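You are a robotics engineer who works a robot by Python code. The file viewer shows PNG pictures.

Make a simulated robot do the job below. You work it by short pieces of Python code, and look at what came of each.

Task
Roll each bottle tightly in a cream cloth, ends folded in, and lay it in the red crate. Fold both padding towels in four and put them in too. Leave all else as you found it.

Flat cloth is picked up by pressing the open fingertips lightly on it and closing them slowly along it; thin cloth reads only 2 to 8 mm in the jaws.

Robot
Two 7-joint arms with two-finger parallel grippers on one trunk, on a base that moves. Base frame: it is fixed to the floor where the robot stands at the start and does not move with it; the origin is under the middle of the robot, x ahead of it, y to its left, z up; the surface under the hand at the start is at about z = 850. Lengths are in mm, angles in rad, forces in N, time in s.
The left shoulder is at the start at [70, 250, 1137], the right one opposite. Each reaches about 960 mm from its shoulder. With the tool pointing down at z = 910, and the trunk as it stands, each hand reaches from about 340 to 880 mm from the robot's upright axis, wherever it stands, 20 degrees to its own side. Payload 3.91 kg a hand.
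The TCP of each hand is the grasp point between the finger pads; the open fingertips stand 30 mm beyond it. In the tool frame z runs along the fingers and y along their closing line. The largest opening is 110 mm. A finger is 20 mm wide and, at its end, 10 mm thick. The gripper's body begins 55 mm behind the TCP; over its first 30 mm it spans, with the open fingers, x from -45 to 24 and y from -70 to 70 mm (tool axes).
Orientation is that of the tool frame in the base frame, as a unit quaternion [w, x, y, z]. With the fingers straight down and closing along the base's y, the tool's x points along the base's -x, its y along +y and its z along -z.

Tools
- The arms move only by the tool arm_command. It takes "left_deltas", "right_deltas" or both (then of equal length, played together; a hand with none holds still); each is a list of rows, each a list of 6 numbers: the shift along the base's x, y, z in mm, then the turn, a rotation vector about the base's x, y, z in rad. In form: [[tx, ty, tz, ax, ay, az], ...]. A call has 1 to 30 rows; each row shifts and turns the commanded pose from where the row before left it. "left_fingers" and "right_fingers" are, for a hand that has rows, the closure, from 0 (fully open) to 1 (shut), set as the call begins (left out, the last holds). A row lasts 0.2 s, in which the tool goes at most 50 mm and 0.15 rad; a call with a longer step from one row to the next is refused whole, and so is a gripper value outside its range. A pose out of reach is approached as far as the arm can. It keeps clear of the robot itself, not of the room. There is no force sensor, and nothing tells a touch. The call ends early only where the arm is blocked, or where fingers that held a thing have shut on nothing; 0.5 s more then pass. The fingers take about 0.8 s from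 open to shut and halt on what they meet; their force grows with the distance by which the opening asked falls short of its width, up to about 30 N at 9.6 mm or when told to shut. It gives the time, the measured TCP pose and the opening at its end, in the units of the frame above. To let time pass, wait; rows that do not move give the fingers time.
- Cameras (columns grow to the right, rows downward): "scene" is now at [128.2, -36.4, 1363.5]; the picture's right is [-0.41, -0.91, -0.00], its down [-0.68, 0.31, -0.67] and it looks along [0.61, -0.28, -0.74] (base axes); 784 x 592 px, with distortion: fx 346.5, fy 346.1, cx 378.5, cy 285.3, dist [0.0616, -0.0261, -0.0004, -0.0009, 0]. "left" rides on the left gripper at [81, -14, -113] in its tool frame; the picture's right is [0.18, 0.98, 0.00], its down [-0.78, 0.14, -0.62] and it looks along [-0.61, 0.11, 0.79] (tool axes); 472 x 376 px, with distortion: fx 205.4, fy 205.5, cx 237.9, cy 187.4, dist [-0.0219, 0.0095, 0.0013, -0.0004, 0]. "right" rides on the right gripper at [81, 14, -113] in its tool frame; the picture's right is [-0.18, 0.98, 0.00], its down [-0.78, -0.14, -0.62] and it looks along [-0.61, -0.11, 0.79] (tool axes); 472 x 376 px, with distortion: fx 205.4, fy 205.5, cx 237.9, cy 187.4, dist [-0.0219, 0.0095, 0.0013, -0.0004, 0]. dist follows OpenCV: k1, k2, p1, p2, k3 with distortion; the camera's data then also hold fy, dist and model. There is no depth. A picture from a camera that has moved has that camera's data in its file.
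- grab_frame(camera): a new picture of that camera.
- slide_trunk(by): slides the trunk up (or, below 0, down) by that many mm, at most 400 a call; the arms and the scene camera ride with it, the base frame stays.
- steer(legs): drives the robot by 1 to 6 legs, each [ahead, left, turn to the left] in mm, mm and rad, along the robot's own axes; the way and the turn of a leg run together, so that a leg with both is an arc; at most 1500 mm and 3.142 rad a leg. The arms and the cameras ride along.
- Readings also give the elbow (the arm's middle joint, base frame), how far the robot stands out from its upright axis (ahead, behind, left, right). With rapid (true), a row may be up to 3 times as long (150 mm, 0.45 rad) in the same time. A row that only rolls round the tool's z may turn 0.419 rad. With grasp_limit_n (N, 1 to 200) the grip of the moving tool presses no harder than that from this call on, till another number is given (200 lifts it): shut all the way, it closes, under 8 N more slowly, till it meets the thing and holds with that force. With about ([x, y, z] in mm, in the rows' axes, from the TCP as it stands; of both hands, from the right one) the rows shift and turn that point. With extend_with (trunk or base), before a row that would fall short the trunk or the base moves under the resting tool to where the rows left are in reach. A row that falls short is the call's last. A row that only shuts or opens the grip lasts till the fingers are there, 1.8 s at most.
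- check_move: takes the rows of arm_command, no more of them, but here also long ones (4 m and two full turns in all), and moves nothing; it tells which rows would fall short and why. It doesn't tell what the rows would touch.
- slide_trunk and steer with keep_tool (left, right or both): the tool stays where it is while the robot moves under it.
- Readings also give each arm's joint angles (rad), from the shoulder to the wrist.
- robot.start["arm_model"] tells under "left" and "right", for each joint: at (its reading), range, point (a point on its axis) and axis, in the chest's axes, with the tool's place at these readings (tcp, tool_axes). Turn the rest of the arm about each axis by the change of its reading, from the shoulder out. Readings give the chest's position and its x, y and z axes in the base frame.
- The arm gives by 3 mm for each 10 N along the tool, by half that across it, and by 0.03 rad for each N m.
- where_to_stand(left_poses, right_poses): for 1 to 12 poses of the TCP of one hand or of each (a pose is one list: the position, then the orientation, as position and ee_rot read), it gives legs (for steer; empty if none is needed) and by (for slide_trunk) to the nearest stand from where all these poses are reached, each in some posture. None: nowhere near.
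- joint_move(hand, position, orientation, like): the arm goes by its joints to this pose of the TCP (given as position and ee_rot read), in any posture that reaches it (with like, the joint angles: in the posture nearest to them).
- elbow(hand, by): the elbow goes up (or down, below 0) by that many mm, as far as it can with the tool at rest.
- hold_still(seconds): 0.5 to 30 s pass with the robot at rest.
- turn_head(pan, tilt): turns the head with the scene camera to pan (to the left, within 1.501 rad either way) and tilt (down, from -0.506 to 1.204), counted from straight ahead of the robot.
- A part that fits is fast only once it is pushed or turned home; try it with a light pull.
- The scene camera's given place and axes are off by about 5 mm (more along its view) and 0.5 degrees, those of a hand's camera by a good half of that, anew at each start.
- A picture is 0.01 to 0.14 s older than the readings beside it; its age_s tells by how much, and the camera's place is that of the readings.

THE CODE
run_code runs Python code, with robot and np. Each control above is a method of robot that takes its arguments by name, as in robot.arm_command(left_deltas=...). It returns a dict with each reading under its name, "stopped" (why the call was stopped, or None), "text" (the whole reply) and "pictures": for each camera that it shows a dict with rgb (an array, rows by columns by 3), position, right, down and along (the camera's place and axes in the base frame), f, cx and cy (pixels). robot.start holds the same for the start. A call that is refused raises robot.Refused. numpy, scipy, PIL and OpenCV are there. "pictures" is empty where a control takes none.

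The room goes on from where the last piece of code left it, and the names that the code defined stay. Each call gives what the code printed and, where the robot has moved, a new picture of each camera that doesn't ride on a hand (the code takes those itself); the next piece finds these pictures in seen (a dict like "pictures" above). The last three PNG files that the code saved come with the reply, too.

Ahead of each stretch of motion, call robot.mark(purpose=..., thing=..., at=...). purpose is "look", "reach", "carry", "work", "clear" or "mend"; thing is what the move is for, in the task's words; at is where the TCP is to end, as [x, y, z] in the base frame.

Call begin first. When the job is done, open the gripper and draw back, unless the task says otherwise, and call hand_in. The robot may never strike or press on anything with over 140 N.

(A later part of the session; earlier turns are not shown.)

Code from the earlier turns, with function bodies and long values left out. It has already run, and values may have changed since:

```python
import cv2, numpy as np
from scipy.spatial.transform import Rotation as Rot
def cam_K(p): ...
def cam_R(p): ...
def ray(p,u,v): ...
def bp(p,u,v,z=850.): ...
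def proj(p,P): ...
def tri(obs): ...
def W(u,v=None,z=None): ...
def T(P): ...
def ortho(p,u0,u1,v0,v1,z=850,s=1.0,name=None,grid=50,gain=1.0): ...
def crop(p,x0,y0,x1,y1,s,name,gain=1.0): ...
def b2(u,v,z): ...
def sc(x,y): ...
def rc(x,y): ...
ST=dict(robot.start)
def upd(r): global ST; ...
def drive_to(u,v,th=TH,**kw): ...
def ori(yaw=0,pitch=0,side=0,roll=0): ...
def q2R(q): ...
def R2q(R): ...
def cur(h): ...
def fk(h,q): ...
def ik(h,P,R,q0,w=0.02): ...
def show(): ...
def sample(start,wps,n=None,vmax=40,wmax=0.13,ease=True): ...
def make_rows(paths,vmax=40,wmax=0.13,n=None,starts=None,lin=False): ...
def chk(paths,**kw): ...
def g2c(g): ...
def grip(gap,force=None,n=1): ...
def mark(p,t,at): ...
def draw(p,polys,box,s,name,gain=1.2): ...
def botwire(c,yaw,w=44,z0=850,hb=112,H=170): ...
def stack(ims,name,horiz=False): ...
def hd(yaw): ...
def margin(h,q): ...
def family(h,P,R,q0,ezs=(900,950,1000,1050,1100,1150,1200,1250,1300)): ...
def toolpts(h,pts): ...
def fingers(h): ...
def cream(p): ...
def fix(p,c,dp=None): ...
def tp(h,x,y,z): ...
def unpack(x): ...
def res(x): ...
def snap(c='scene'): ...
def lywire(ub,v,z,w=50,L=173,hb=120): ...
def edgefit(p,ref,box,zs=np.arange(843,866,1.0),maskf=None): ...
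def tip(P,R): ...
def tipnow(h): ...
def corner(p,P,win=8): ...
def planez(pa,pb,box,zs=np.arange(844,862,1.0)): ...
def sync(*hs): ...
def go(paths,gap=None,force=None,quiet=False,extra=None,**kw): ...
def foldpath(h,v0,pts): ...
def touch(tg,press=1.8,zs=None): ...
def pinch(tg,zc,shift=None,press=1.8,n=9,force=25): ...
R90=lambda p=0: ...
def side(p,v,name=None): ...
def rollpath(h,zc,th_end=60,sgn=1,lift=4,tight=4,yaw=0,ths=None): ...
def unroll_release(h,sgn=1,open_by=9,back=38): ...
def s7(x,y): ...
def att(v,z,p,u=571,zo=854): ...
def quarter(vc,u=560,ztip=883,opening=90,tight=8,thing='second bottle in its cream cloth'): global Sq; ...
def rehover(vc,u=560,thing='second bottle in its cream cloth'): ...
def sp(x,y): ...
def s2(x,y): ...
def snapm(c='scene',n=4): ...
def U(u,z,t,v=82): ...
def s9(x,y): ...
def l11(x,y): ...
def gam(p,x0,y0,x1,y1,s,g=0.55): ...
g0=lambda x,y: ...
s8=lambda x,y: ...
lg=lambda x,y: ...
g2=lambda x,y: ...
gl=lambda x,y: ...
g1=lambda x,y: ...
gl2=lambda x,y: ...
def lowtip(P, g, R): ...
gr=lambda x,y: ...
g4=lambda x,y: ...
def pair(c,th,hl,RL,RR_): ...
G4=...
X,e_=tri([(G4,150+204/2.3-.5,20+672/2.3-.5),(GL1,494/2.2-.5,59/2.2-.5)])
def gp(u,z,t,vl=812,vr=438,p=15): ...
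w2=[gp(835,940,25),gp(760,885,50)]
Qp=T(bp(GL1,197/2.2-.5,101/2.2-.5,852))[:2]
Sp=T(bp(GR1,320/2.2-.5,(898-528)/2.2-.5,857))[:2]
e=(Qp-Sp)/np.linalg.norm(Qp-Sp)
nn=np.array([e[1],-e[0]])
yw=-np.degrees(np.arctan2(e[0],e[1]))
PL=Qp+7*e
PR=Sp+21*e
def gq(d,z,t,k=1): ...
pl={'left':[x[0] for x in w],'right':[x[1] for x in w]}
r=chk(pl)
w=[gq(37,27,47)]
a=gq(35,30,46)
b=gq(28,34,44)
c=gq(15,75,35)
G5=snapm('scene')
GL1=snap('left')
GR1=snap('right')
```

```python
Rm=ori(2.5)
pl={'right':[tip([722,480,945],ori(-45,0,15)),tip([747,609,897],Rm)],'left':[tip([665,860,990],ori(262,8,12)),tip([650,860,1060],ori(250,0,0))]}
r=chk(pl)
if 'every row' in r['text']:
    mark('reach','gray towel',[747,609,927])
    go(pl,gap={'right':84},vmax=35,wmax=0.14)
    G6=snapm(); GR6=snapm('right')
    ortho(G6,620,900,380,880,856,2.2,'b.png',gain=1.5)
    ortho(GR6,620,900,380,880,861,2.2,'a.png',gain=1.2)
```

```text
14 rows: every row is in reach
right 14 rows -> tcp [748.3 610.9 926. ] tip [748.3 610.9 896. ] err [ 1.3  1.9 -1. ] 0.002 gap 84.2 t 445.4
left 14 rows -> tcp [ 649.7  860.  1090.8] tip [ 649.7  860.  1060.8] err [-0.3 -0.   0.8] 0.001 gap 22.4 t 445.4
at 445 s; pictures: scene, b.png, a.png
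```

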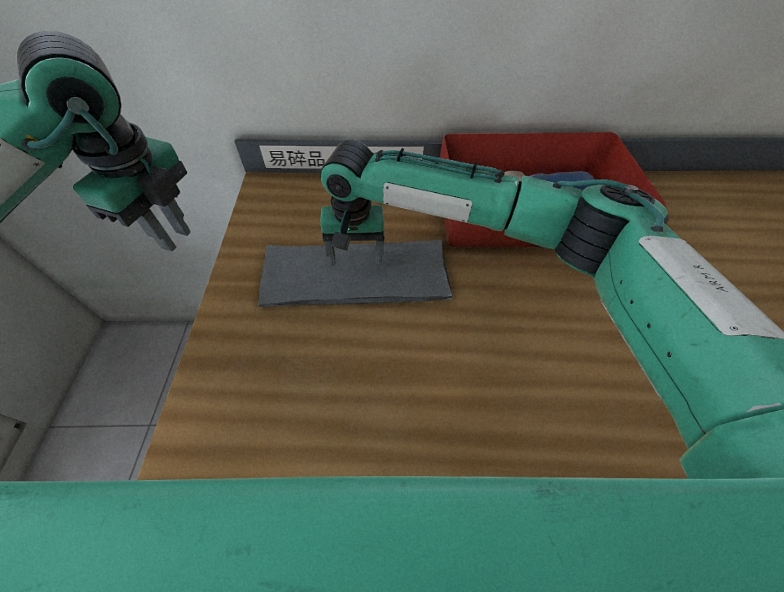

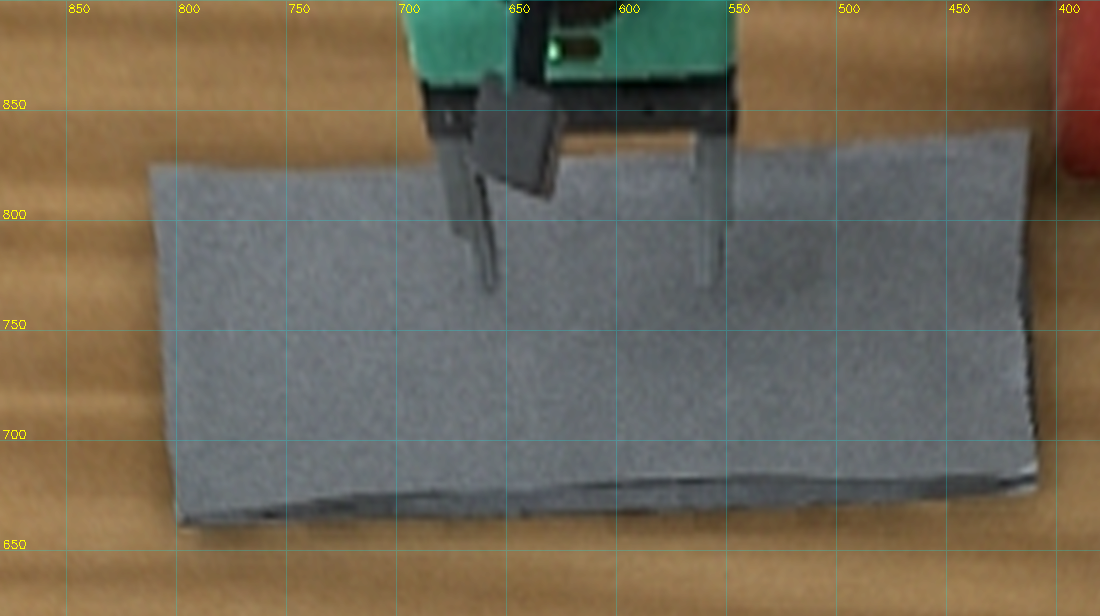

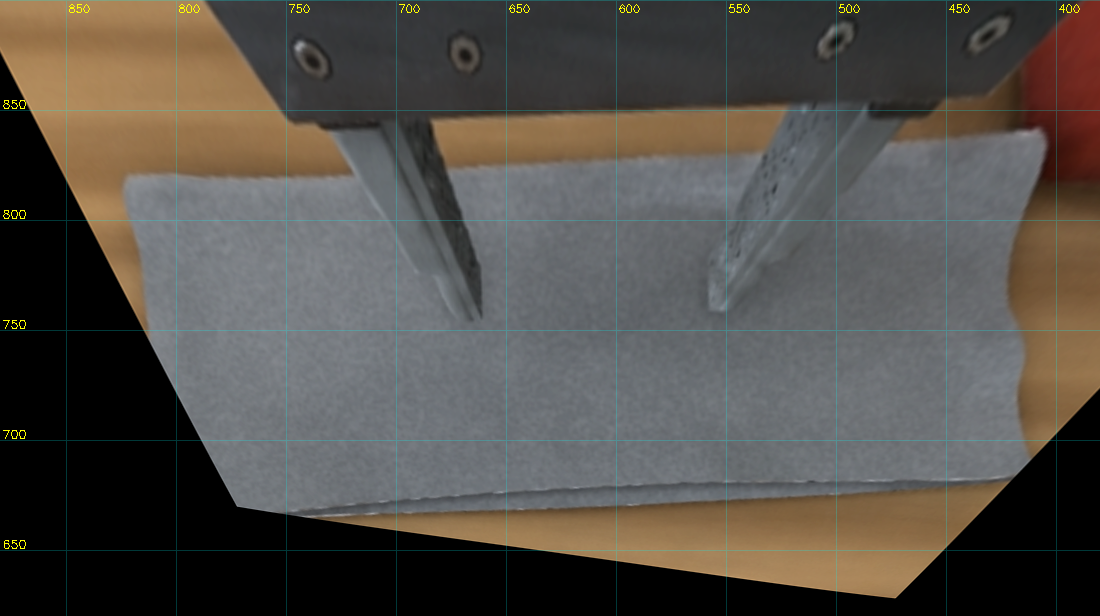

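```python
mark('work','gray towel',[746,612,890])
go({'right':[tip([746,612,869],Rm)]},vmax=18,quiet=True)
tg={'right':(746,612,Rm)}
zc=touch(tg,zs={'right':862})
pinch(tg,zc,press=1.5,n=18,force=7.5) if False else None
go({'right':[tip([746,612,zc['right']-1.5],Rm)]},gap={'right':0},force=7.5,n=22,quiet=True); print(ST['right_finger_gap'])
grip({'right':0},force=25)
G6=snapm(); GR6=snapm('right')
ortho(G6,620,900,380,880,856,2.2,'b.png',gain=1.5)
draw(GR6,[],(0,0,472,230),2.4,'a.png')
```

```text
contact {'right': 861.5} cmd {'right': 859.5}
20.8
{'right': (11.4, array([748. , 613.9, 893.2]))} None
at 457 s; pictures: scene, b.png, a.png
```

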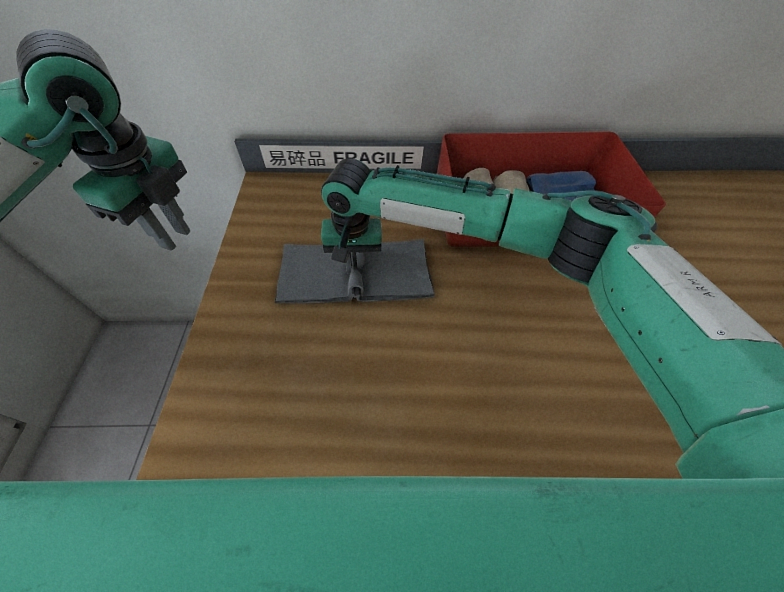

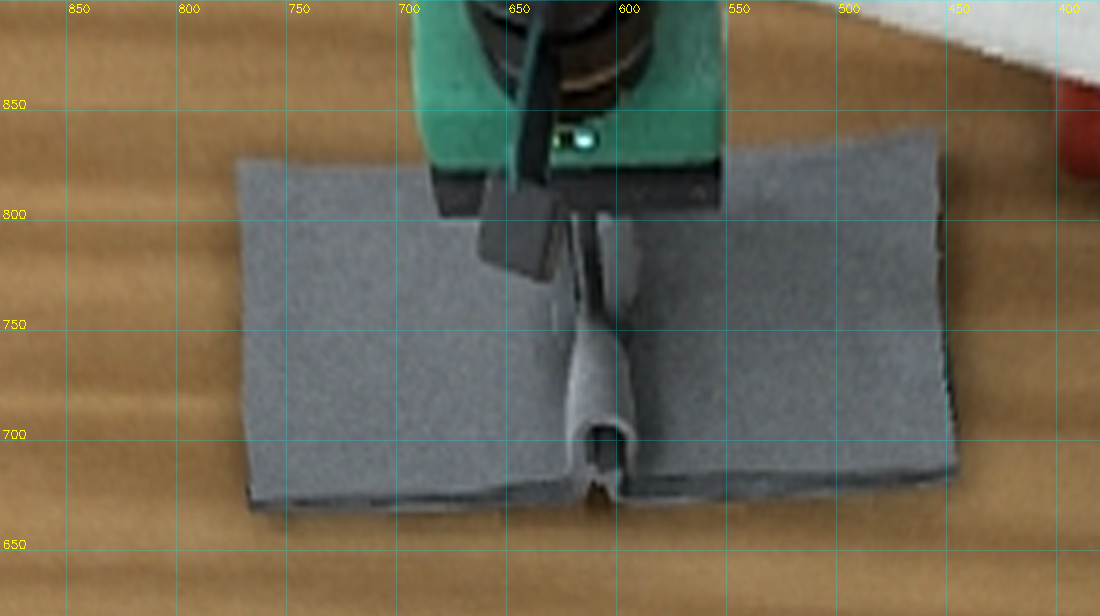

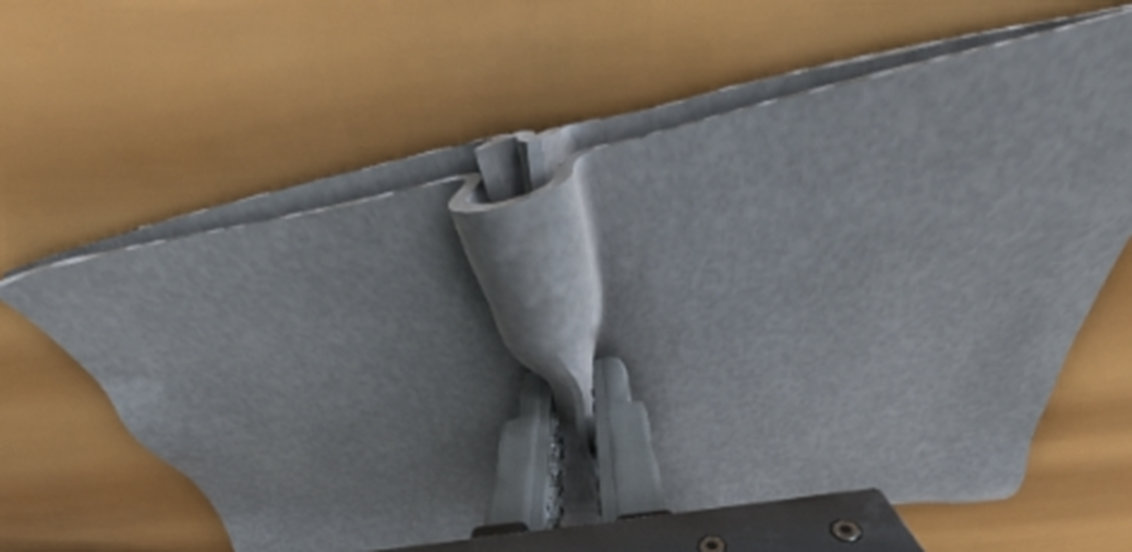

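```python
def U2(u,z,t,v=86): return tip([u,v,z],ori(-90,0,t))
print(U2(0,0,20)[1][:,2])
p1=[tip([746,612,940],Rm),tip([750,600,1060],Rm),tip([775,500,1175],ori(-15))]
p2=[tip([830,280,1190],ori(-60,0,3)),U2(866,1160,8,v=100)]
p3=[U2(864,1075,10),U2(900,1035,9),U2(968,960,12),U2(1000,912,18),U2(1036,925,24)]
r=chk({'right':p1+p2+p3})
if 'every row' in r['text']:
    mark('carry','gray towel',[862,100,1190])
    go({'right':p1+p2},vmax=30,wmax=0.11)
    G7=snap('scene'); G7=snap('scene'); GR7=snap('right')
    gam(G7,430,20,720,260,3.6,0.7).save('b.png')
    draw(GR7,[],(0,0,472,240),2.4,'a.png',1.3)
```

```text
[ 3.42020143e-01  8.32667268e-17 -9.39692621e-01]
33 rows: every row is in reach
right 26 rows -> tcp [ 863.4  100.7 1188.9] tip [ 867.6  100.5 1159.2] err [ 1.6  0.7 -0.8] 0.007 gap 11.2 t 463.6
at 465 s; pictures: scene, b.png, a.png
```

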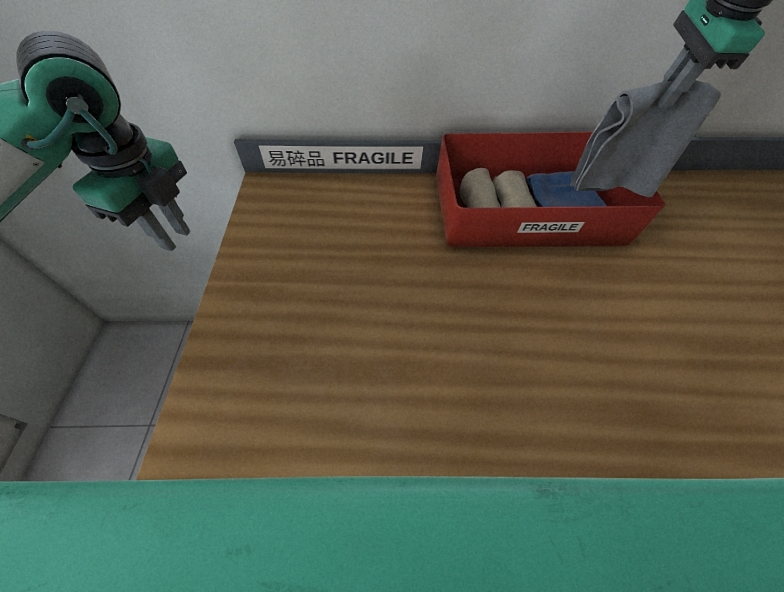

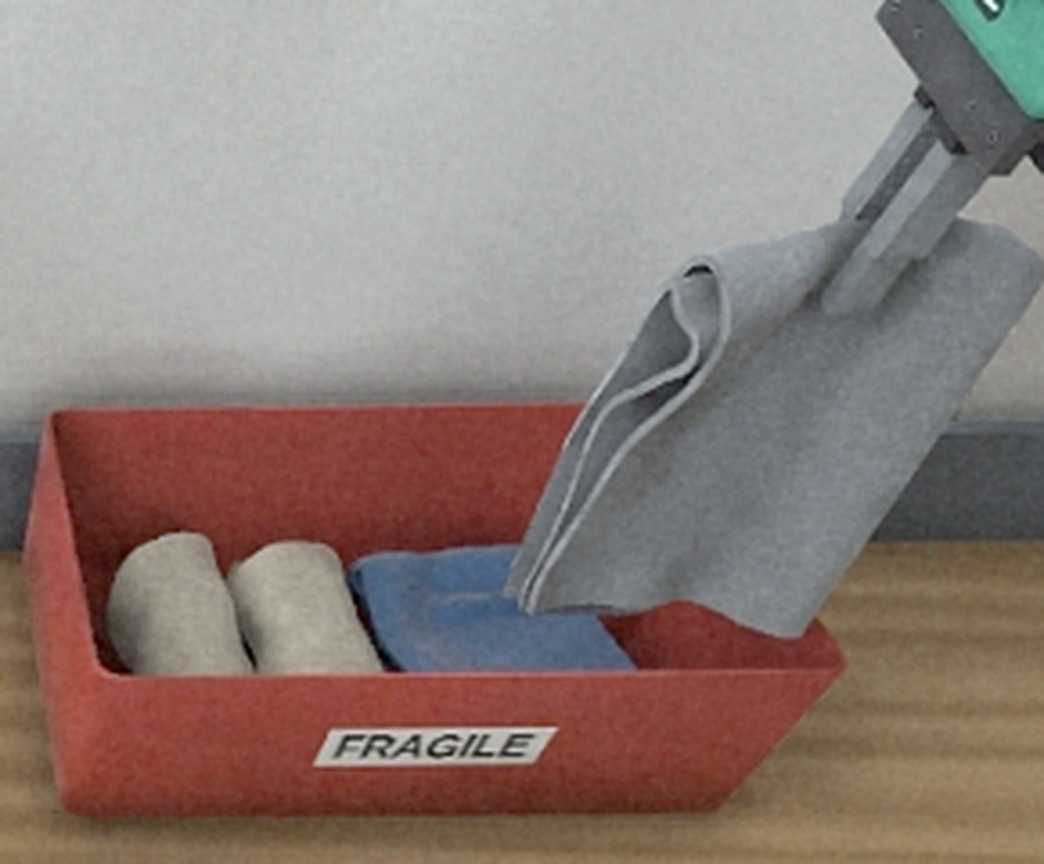

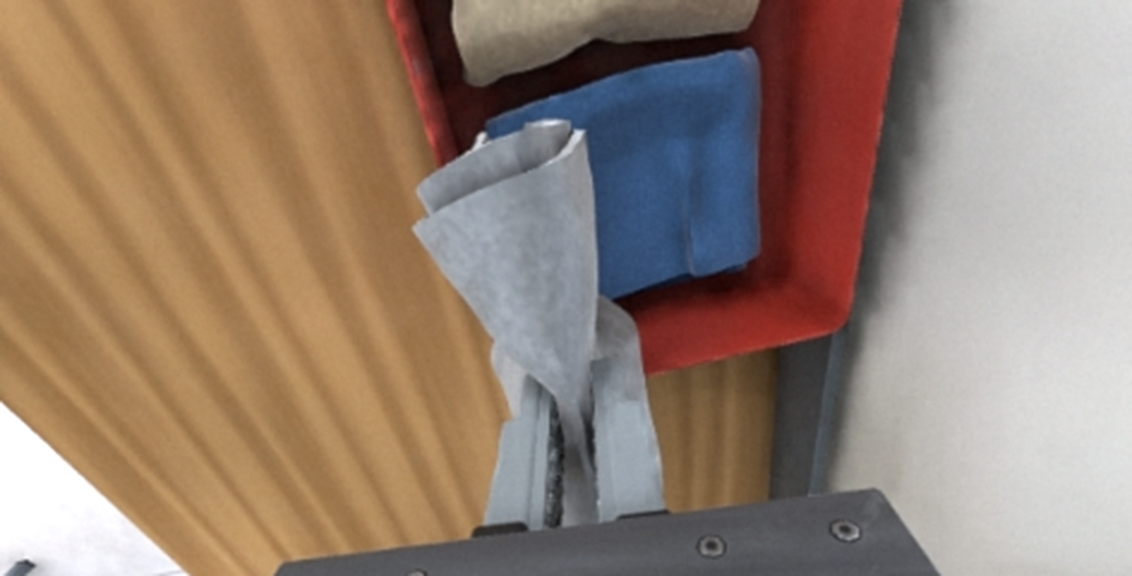

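```python
gr=lambda x,y:(GR7,x/2.4-.5,y/2.4-.5); g7=lambda x,y:(G7,430+x/3.6-.5,20+y/3.6-.5)
X,e_=tri([gr(752,50),g7(358,560)]); print('blue spine left',T(X).round(),e_)
for nm,x,y in[('sp L',752,48),('sp R',757,258),('near L',487,120),('wr',692,274)]: print(nm,[T(bp(*gr(x,y),z)).round() for z in(875,890)])
print('rim front in',T(bp(*gr(425,60),980)).round(),'rim back',T(bp(*gr(878,150),980)).round(),'rim right',T(bp(*gr(740,348),980)).round())
X,e_=tri([gr(485,133),g7(528,610)]); print('bottom left',T(X).round(),e_)
print('bottom right',[T(bp(*g7(795,637),z)).round() for z in(980,990,1000)])
print('top right',[T(bp(*g7(1040,265),z)).round() for z in(1165,1175)],'top left',[T(bp(*g7(703,257),z)).round() for z in(1165,1175)])
```

```text
blue spine left [1048.  168.  876.] [3.112453509168572, 3.1124535091684398]
sp L [array([1051.,  171.,  875.]), array([1044.,  172.,  890.])]
sp R [array([1060.,   20.,  875.]), array([1054.,   26.,  890.])]
near L [array([856., 165., 875.]), array([856., 166., 890.])]
wr [array([1001.,   19.,  875.]), array([996.,  25., 890.])]
rim front in [834. 200. 980.] rim back [1086.  110.  980.] rim right [1001.   -4.  980.]
bottom left [854. 163. 986.] [1.9822815985059787, 1.982281598505896]
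bottom right [array([835.,  21., 980.]), array([823.,  32., 990.]), array([ 811.,   44., 1000.])]
top right [array([ 859.,   20., 1165.]), array([ 839.,   40., 1175.])] top left [array([ 869.,  164., 1165.]), array([ 848.,  178., 1175.])]
at 465 s; pictures: none, as the robot has not moved
```

```python
def U2(u,z,t,v=96): return tip([u,v,z],ori(-90,0,t))
p=[U2(880,1135,8),U2(878,1090,9),U2(872,1052,9),U2(903,1029,9),U2(945,991,10),U2(973,954,12)]
r=chk({'right':p+[U2(990,927,15),U2(1005,907,18),U2(1024,910,20),U2(1041,920,23)]})
if 'every row' in r['text']:
    mark('carry','gray towel',[967,96,983])
    go({'right':p},vmax=18,wmax=0.1)
    G7=snapm('scene'); GR7=snapm('right')
    gam(G7,480,80,720,260,4.4,0.7).save('b.png')
    draw(GR7,[],(0,0,472,240),2.4,'a.png',1.3)
```

```text
9 rows: right hand would fall short: row 9 (row 9: joint 4 at its end (1 is at the shoulder); short by 4.0 mm and 0.017 rad; the last pose is in reach with the trunk moved by -50.0 mm; with extend_with the robot looks for a place from which the rows are in reach)
at 465 s; pictures: scene
```

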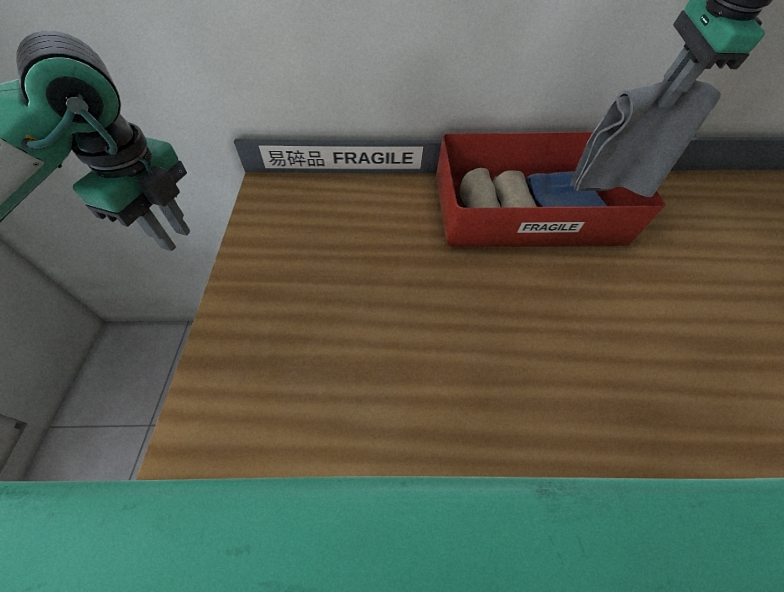

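```python
r=chk({'right':p+[U2(990,927,16),U2(1005,907,19),U2(1024,910,23),U2(1040,920,27)]})
if 'every row' in r['text']:
    mark('carry','gray towel',[967,96,983])
    go({'right':p},vmax=18,wmax=0.1)
    G7=snapm('scene'); GR7=snapm('right')
    gam(G7,480,80,720,260,4.4,0.7).save('b.png')
    draw(GR7,[],(0,0,472,240),2.4,'a.png',1.3)
```

```text
9 rows: every row is in reach
right 15 rows -> tcp [968.7  96.7 982.1] tip [975.   96.7 952.8] err [ 1.9  0.7 -1.2] 0.009 gap 11.2 t 468.2
at 469 s; pictures: scene, b.png, a.png
```

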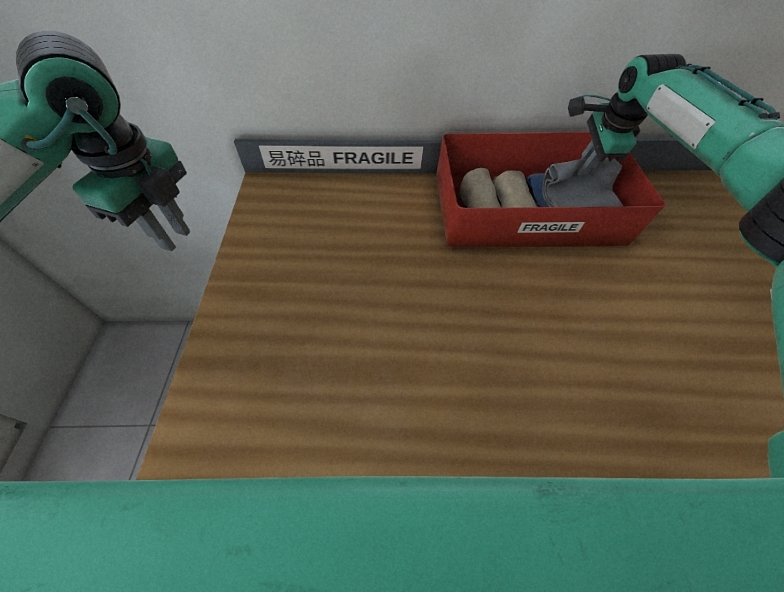

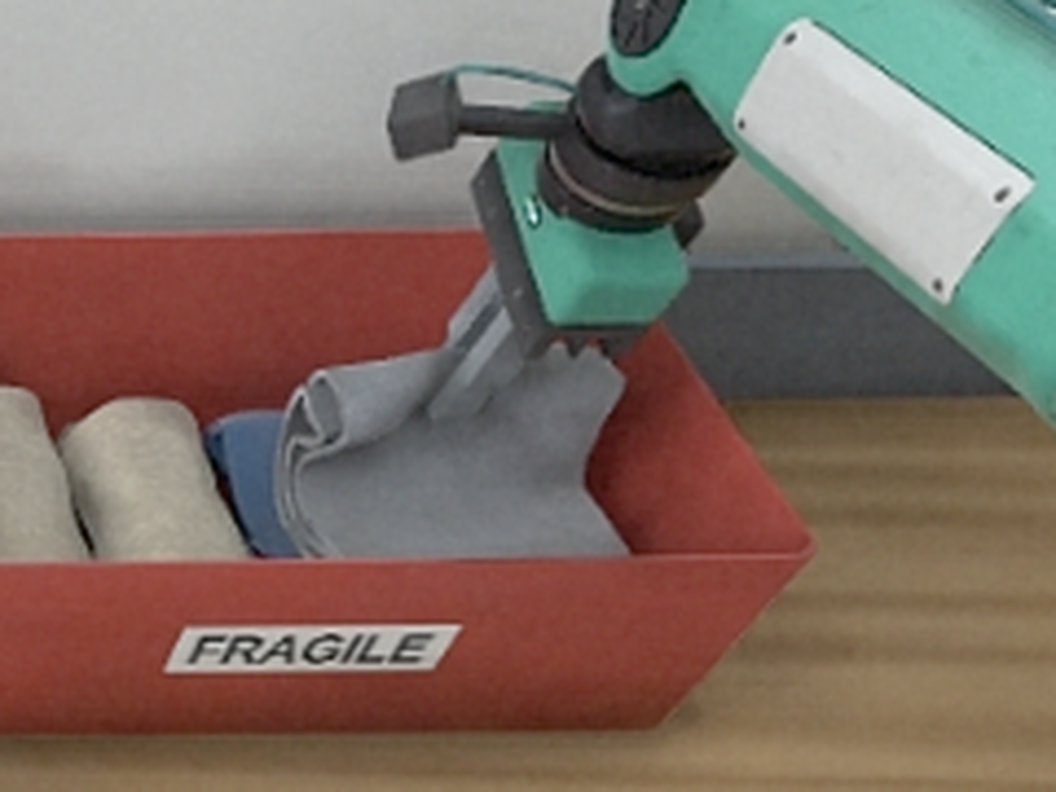

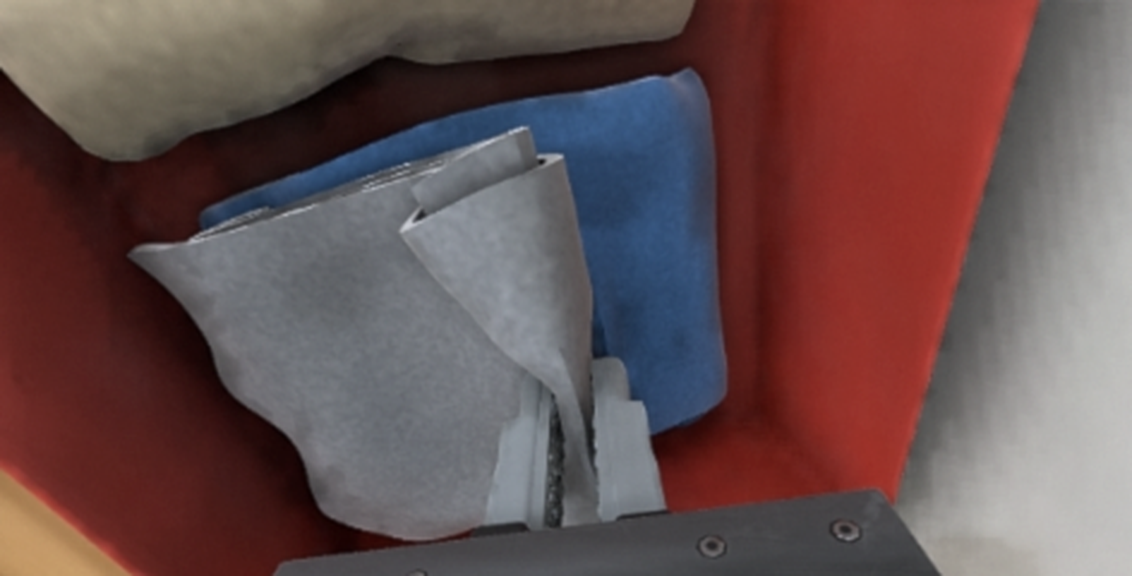

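```python
gr=lambda x,y:(GR7,x/2.4-.5,y/2.4-.5)
for x,y in[(130,255),(188,240),(320,510),(222,385)]: print([T(bp(*gr(x,y),z)).round() for z in(885,895)])
go({'right':[U2(991,929,16),U2(1007,910,19)]},vmax=15,wmax=0.1)
G7=snapm('scene'); GR7=snapm('right')
gam(G7,480,80,720,260,4.4,0.7).save('b.png')
draw(GR7,[],(0,0,472,240),2.4,'a.png',1.3)
```

```text
[array([836., 159., 885.]), array([842., 160., 895.])]
[array([857., 159., 885.]), array([862., 160., 895.])]
[array([839.,  28., 885.]), array([844.,  35., 895.])]
[array([835., 105., 885.]), array([841., 108., 895.])]
right 4 rows -> tcp [999.9  97.3 937.2] tip [1009.8   97.2  908.9] err [ 2.7  1.3 -1.2] 0.003 gap 11.2 t 469.7
at 470 s; pictures: scene, b.png, a.png
```

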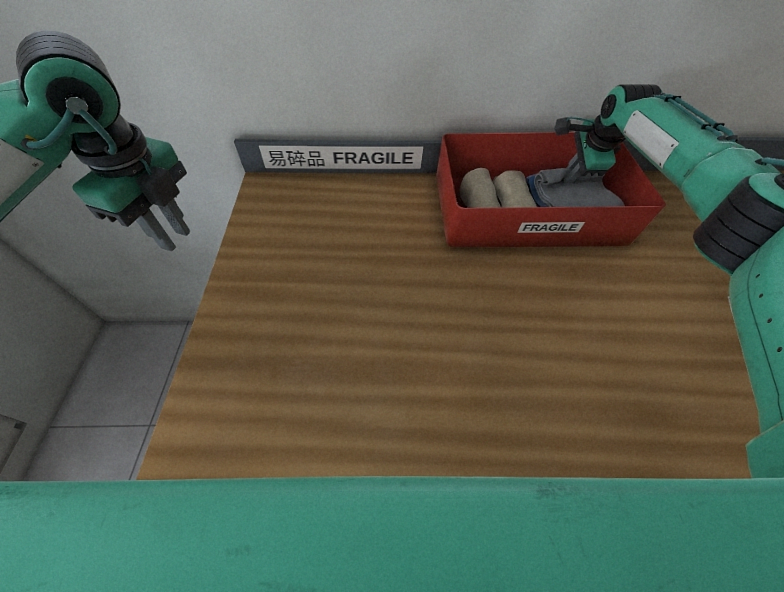

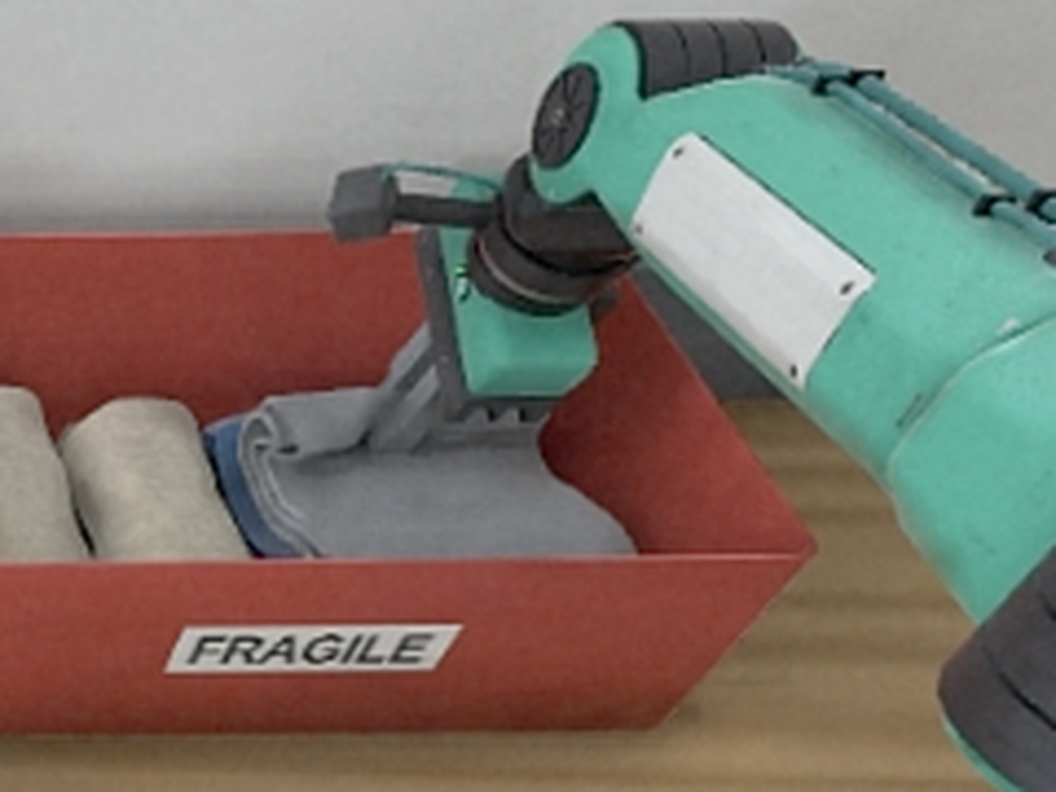

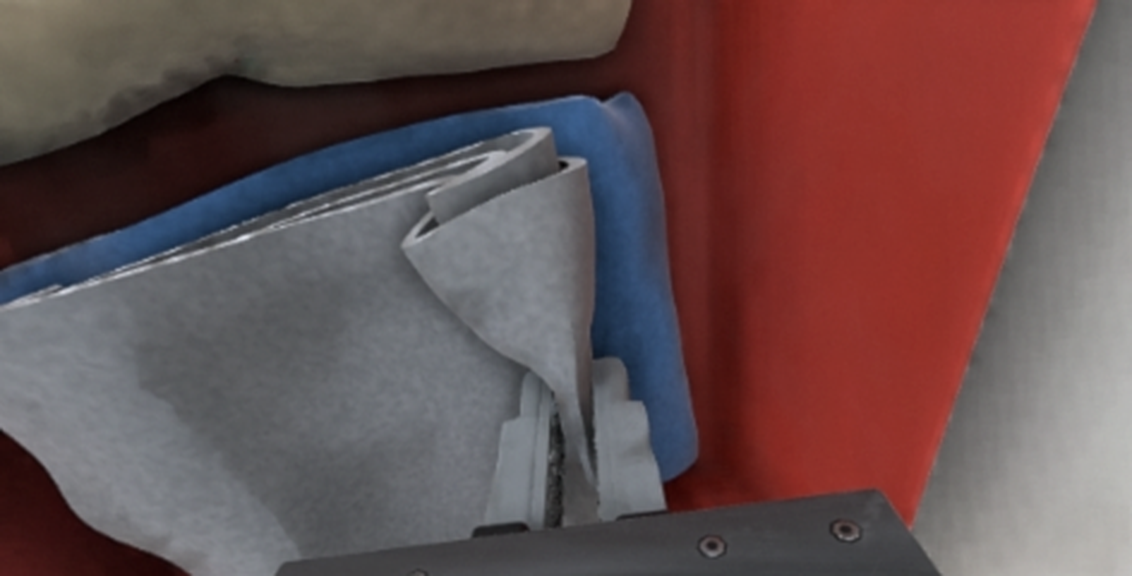

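```python
pl={'right':[U2(1026,913,24),U2(1046,918,30)]}
r=chk(pl)
if 'every row' in r['text']:
    mark('clear','gray towel',[1031,96,944])
    go(pl,gap={'right':38},n=5)
    G7=snapm('scene'); GR7=snapm('right')
    gam(G7,480,80,720,260,4.4,0.7).save('b.png')
    draw(GR7,[],(0,0,472,240),2.4,'a.png',1.3)
```

```text
2 rows: every row is in reach
right 5 rows -> tcp [1033.2   96.5  942.4] tip [1048.1   96.5  916.4] err [ 2.2  0.5 -1.6] 0.005 gap 38.2 t 472.0
at 472 s; pictures: scene, b.png, a.png
```

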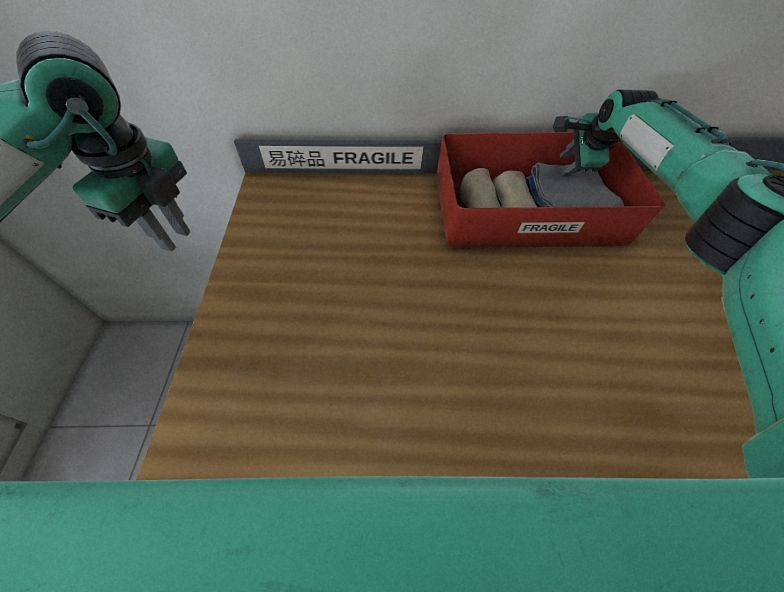

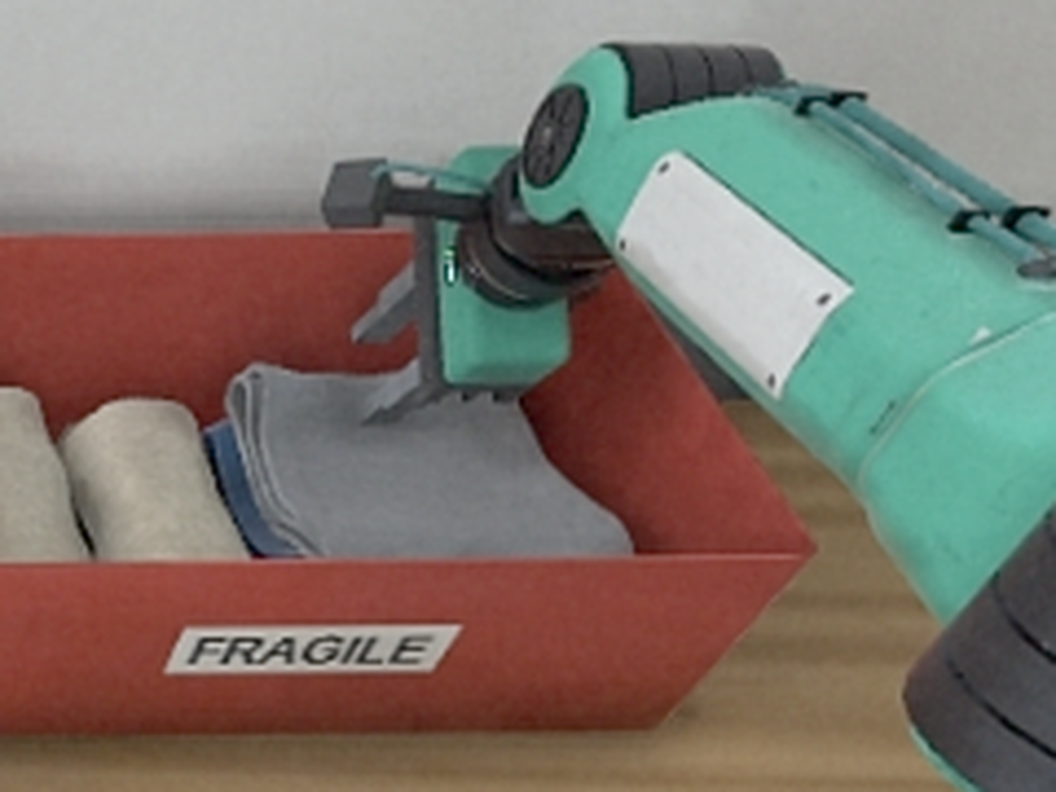

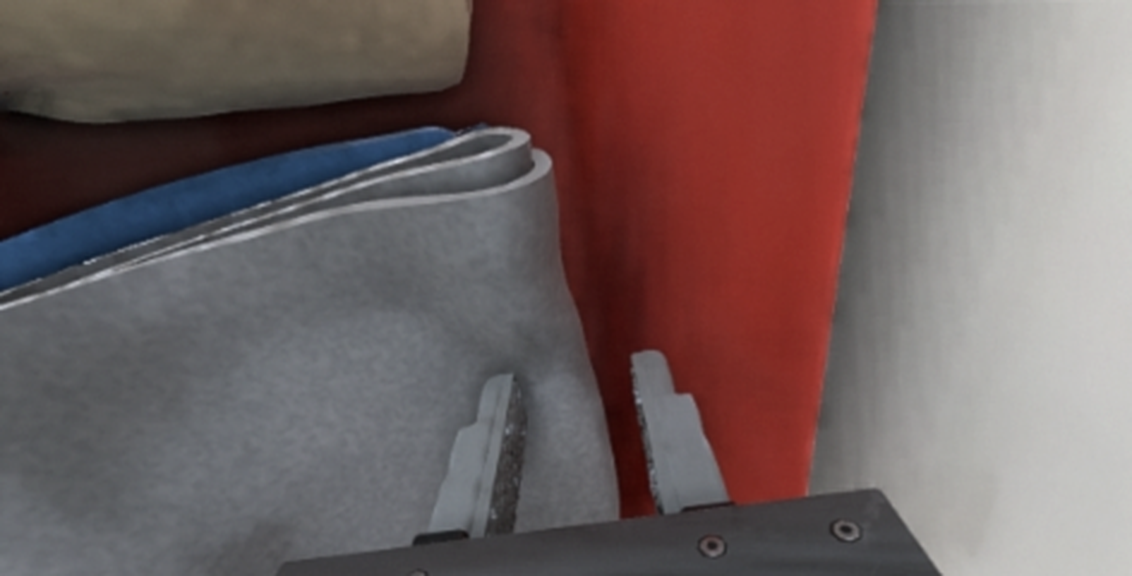

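```python
mark('clear','gray towel',[925,140,1120])
pl={'right':[U2(1022,975,28),tip([930,140,1090],ori(-85,0,8))]}
r=chk(pl)
if 'every row' in r['text']:
    go(pl,vmax=35)
    G8=snapm('scene',6); GR8=snapm('right',6)
    gam(G8,430,120,680,255,4.4,0.7).save('b.png')
    draw(GR8,[],(60,0,420,240),3.2,'a.png',1.2)
    ortho(GR8,800,1110,-30,280,895,3,'c.png',gain=1.2)
```

```text
6 rows: every row is in reach
right 7 rows -> tcp [ 928.   140.8 1118.6] tip [ 932.2  141.1 1088.9] err [ 2.2  1.1 -1.1] 0.004 gap 38.2 t 474.0
at 474 s; pictures: scene, b.png, a.png, c.png
```

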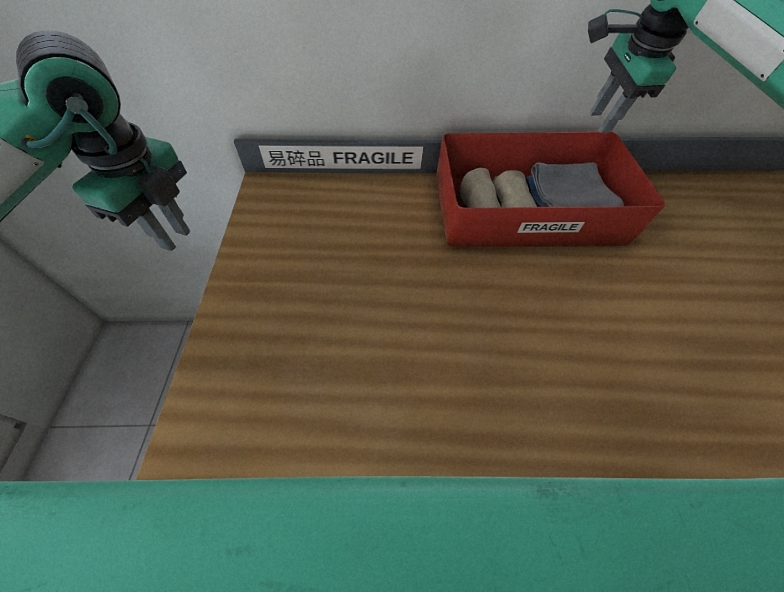

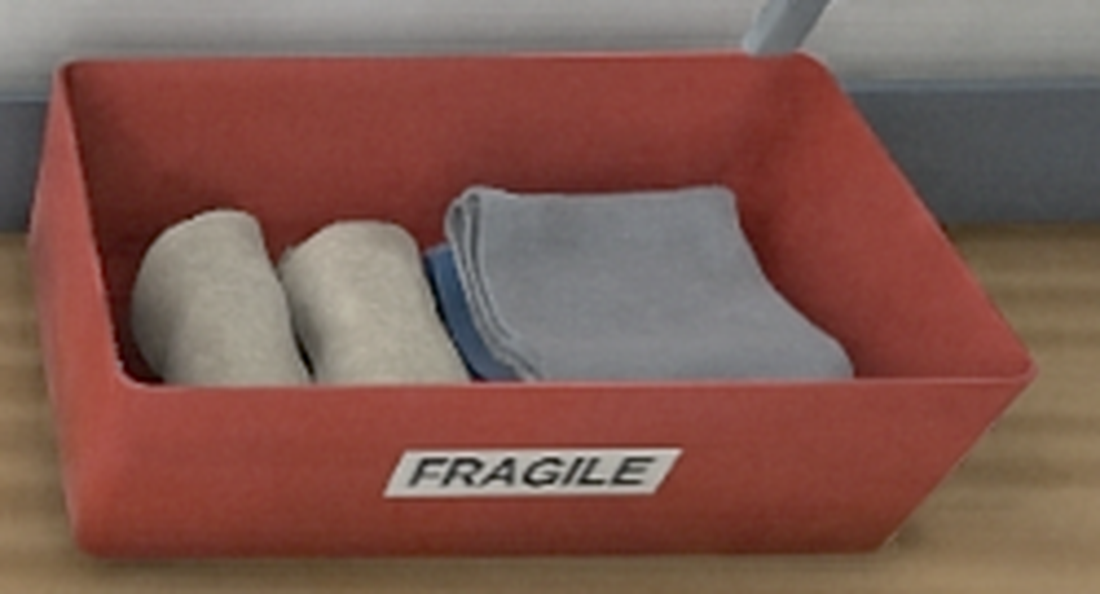

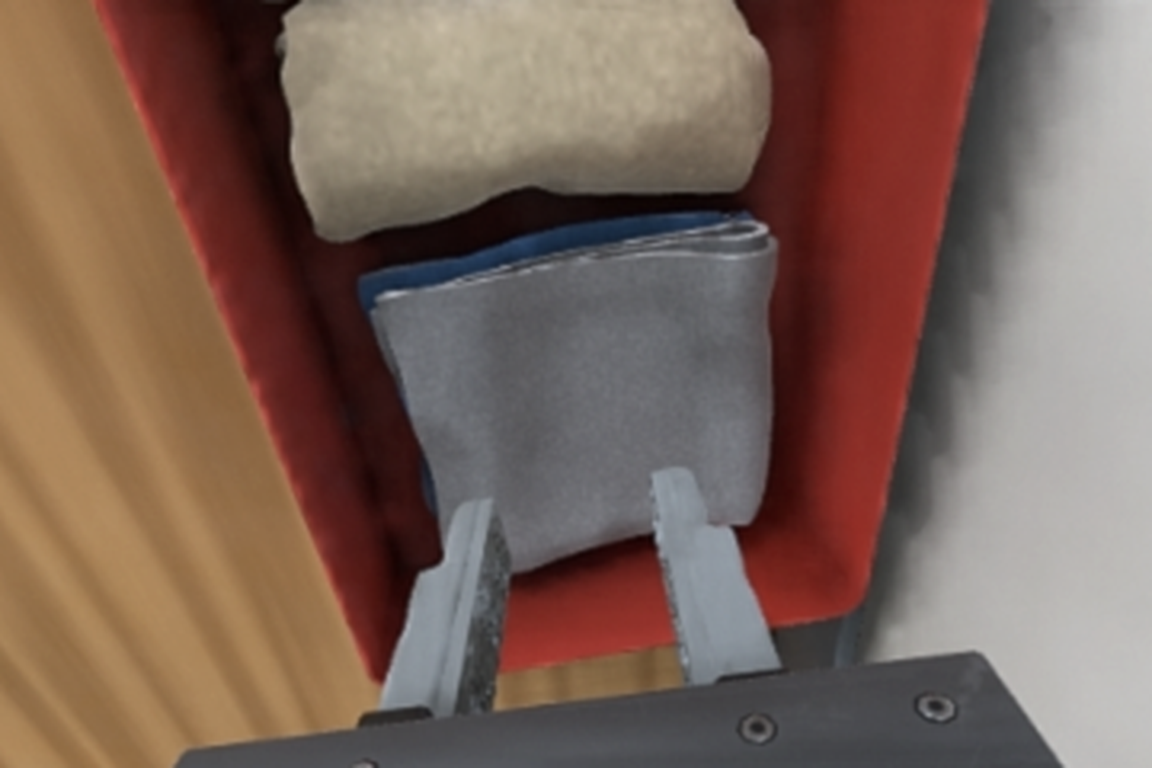

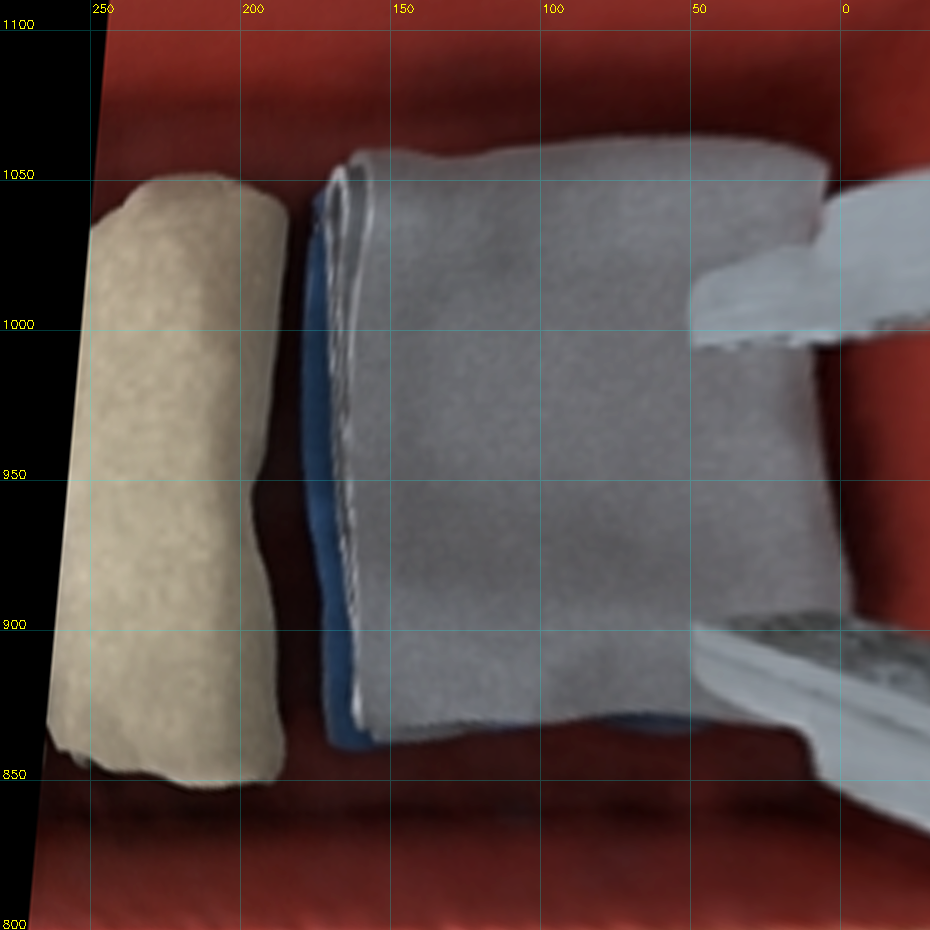

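```python
mark('clear','gray towel',[680,310,1110])
go({'right':[tip([850,235,1085],ori(-35,0,0))]},gap={'right':100},vmax=35,quiet=True)
GR9=snapm('right',6)
go({'right':[tip([680,310,1080],ori(-10,0,0))],'left':[tip([640,855,1065],ori(250,0,0))]},gap={'left':100},vmax=38)
G9=snapm('scene',4)
gam(GR9,90,0,400,200,3.6,0.8).save('a.png')
print(ST['left_finger_gap'],ST['right_finger_gap'])
```

```text
right 5 rows -> tcp [ 682.2  310.7 1109.4] tip [ 682.4  310.8 1079.4] err [ 2.2  0.7 -0.6] 0.007 gap 99.8 t 478.6
left 5 rows -> tcp [ 639.4  854.1 1095.8] tip [ 639.2  854.2 1065.8] err [-0.6 -0.9  0.8] 0.005 gap 99.6 t 478.6
99.6 99.8
at 479 s; pictures: scene, a.png
```

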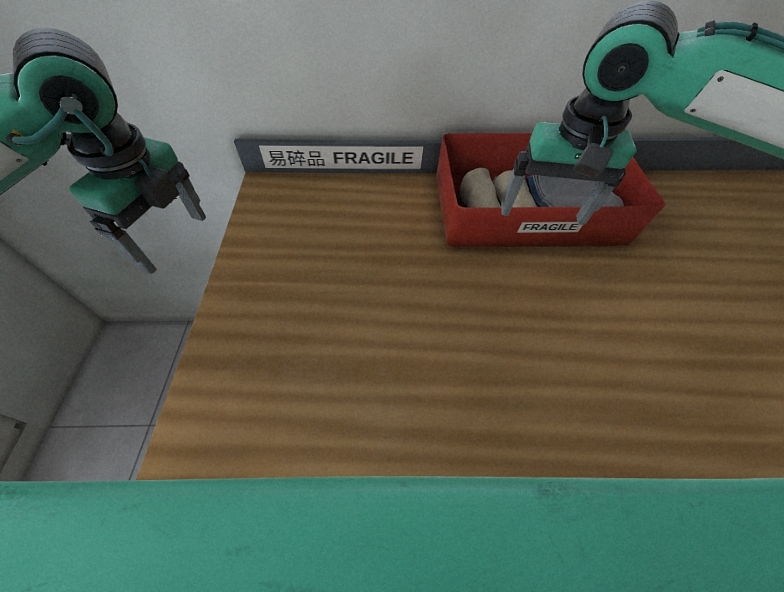

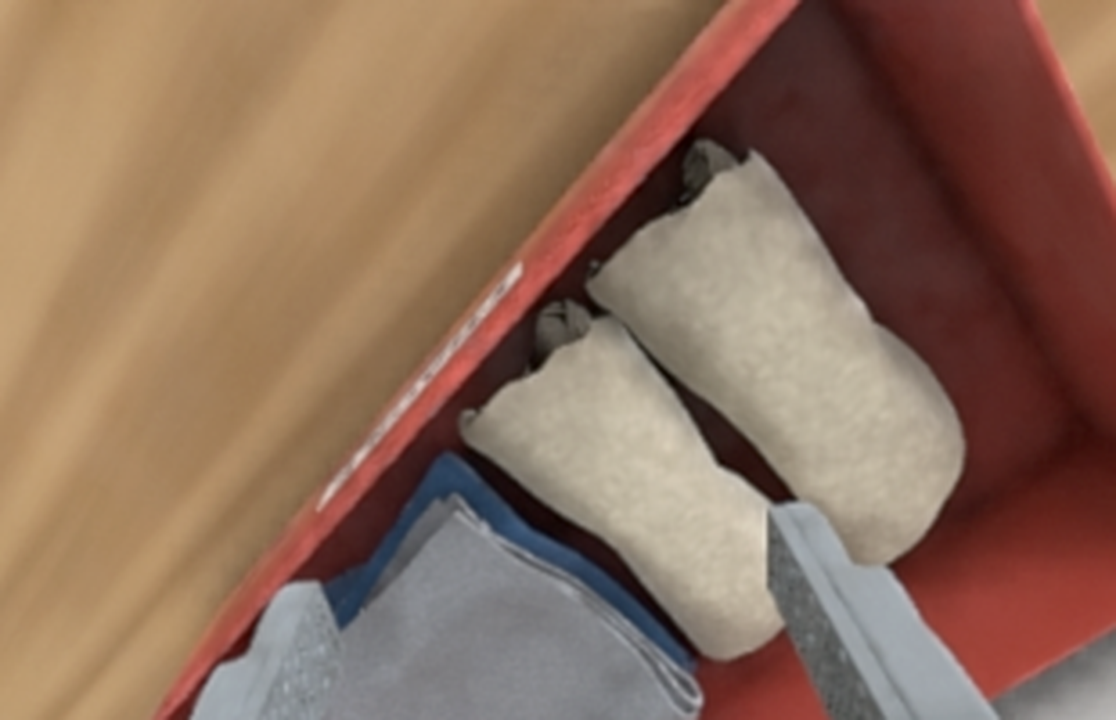

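Request:
hand_in()

```text
Handed in.
```

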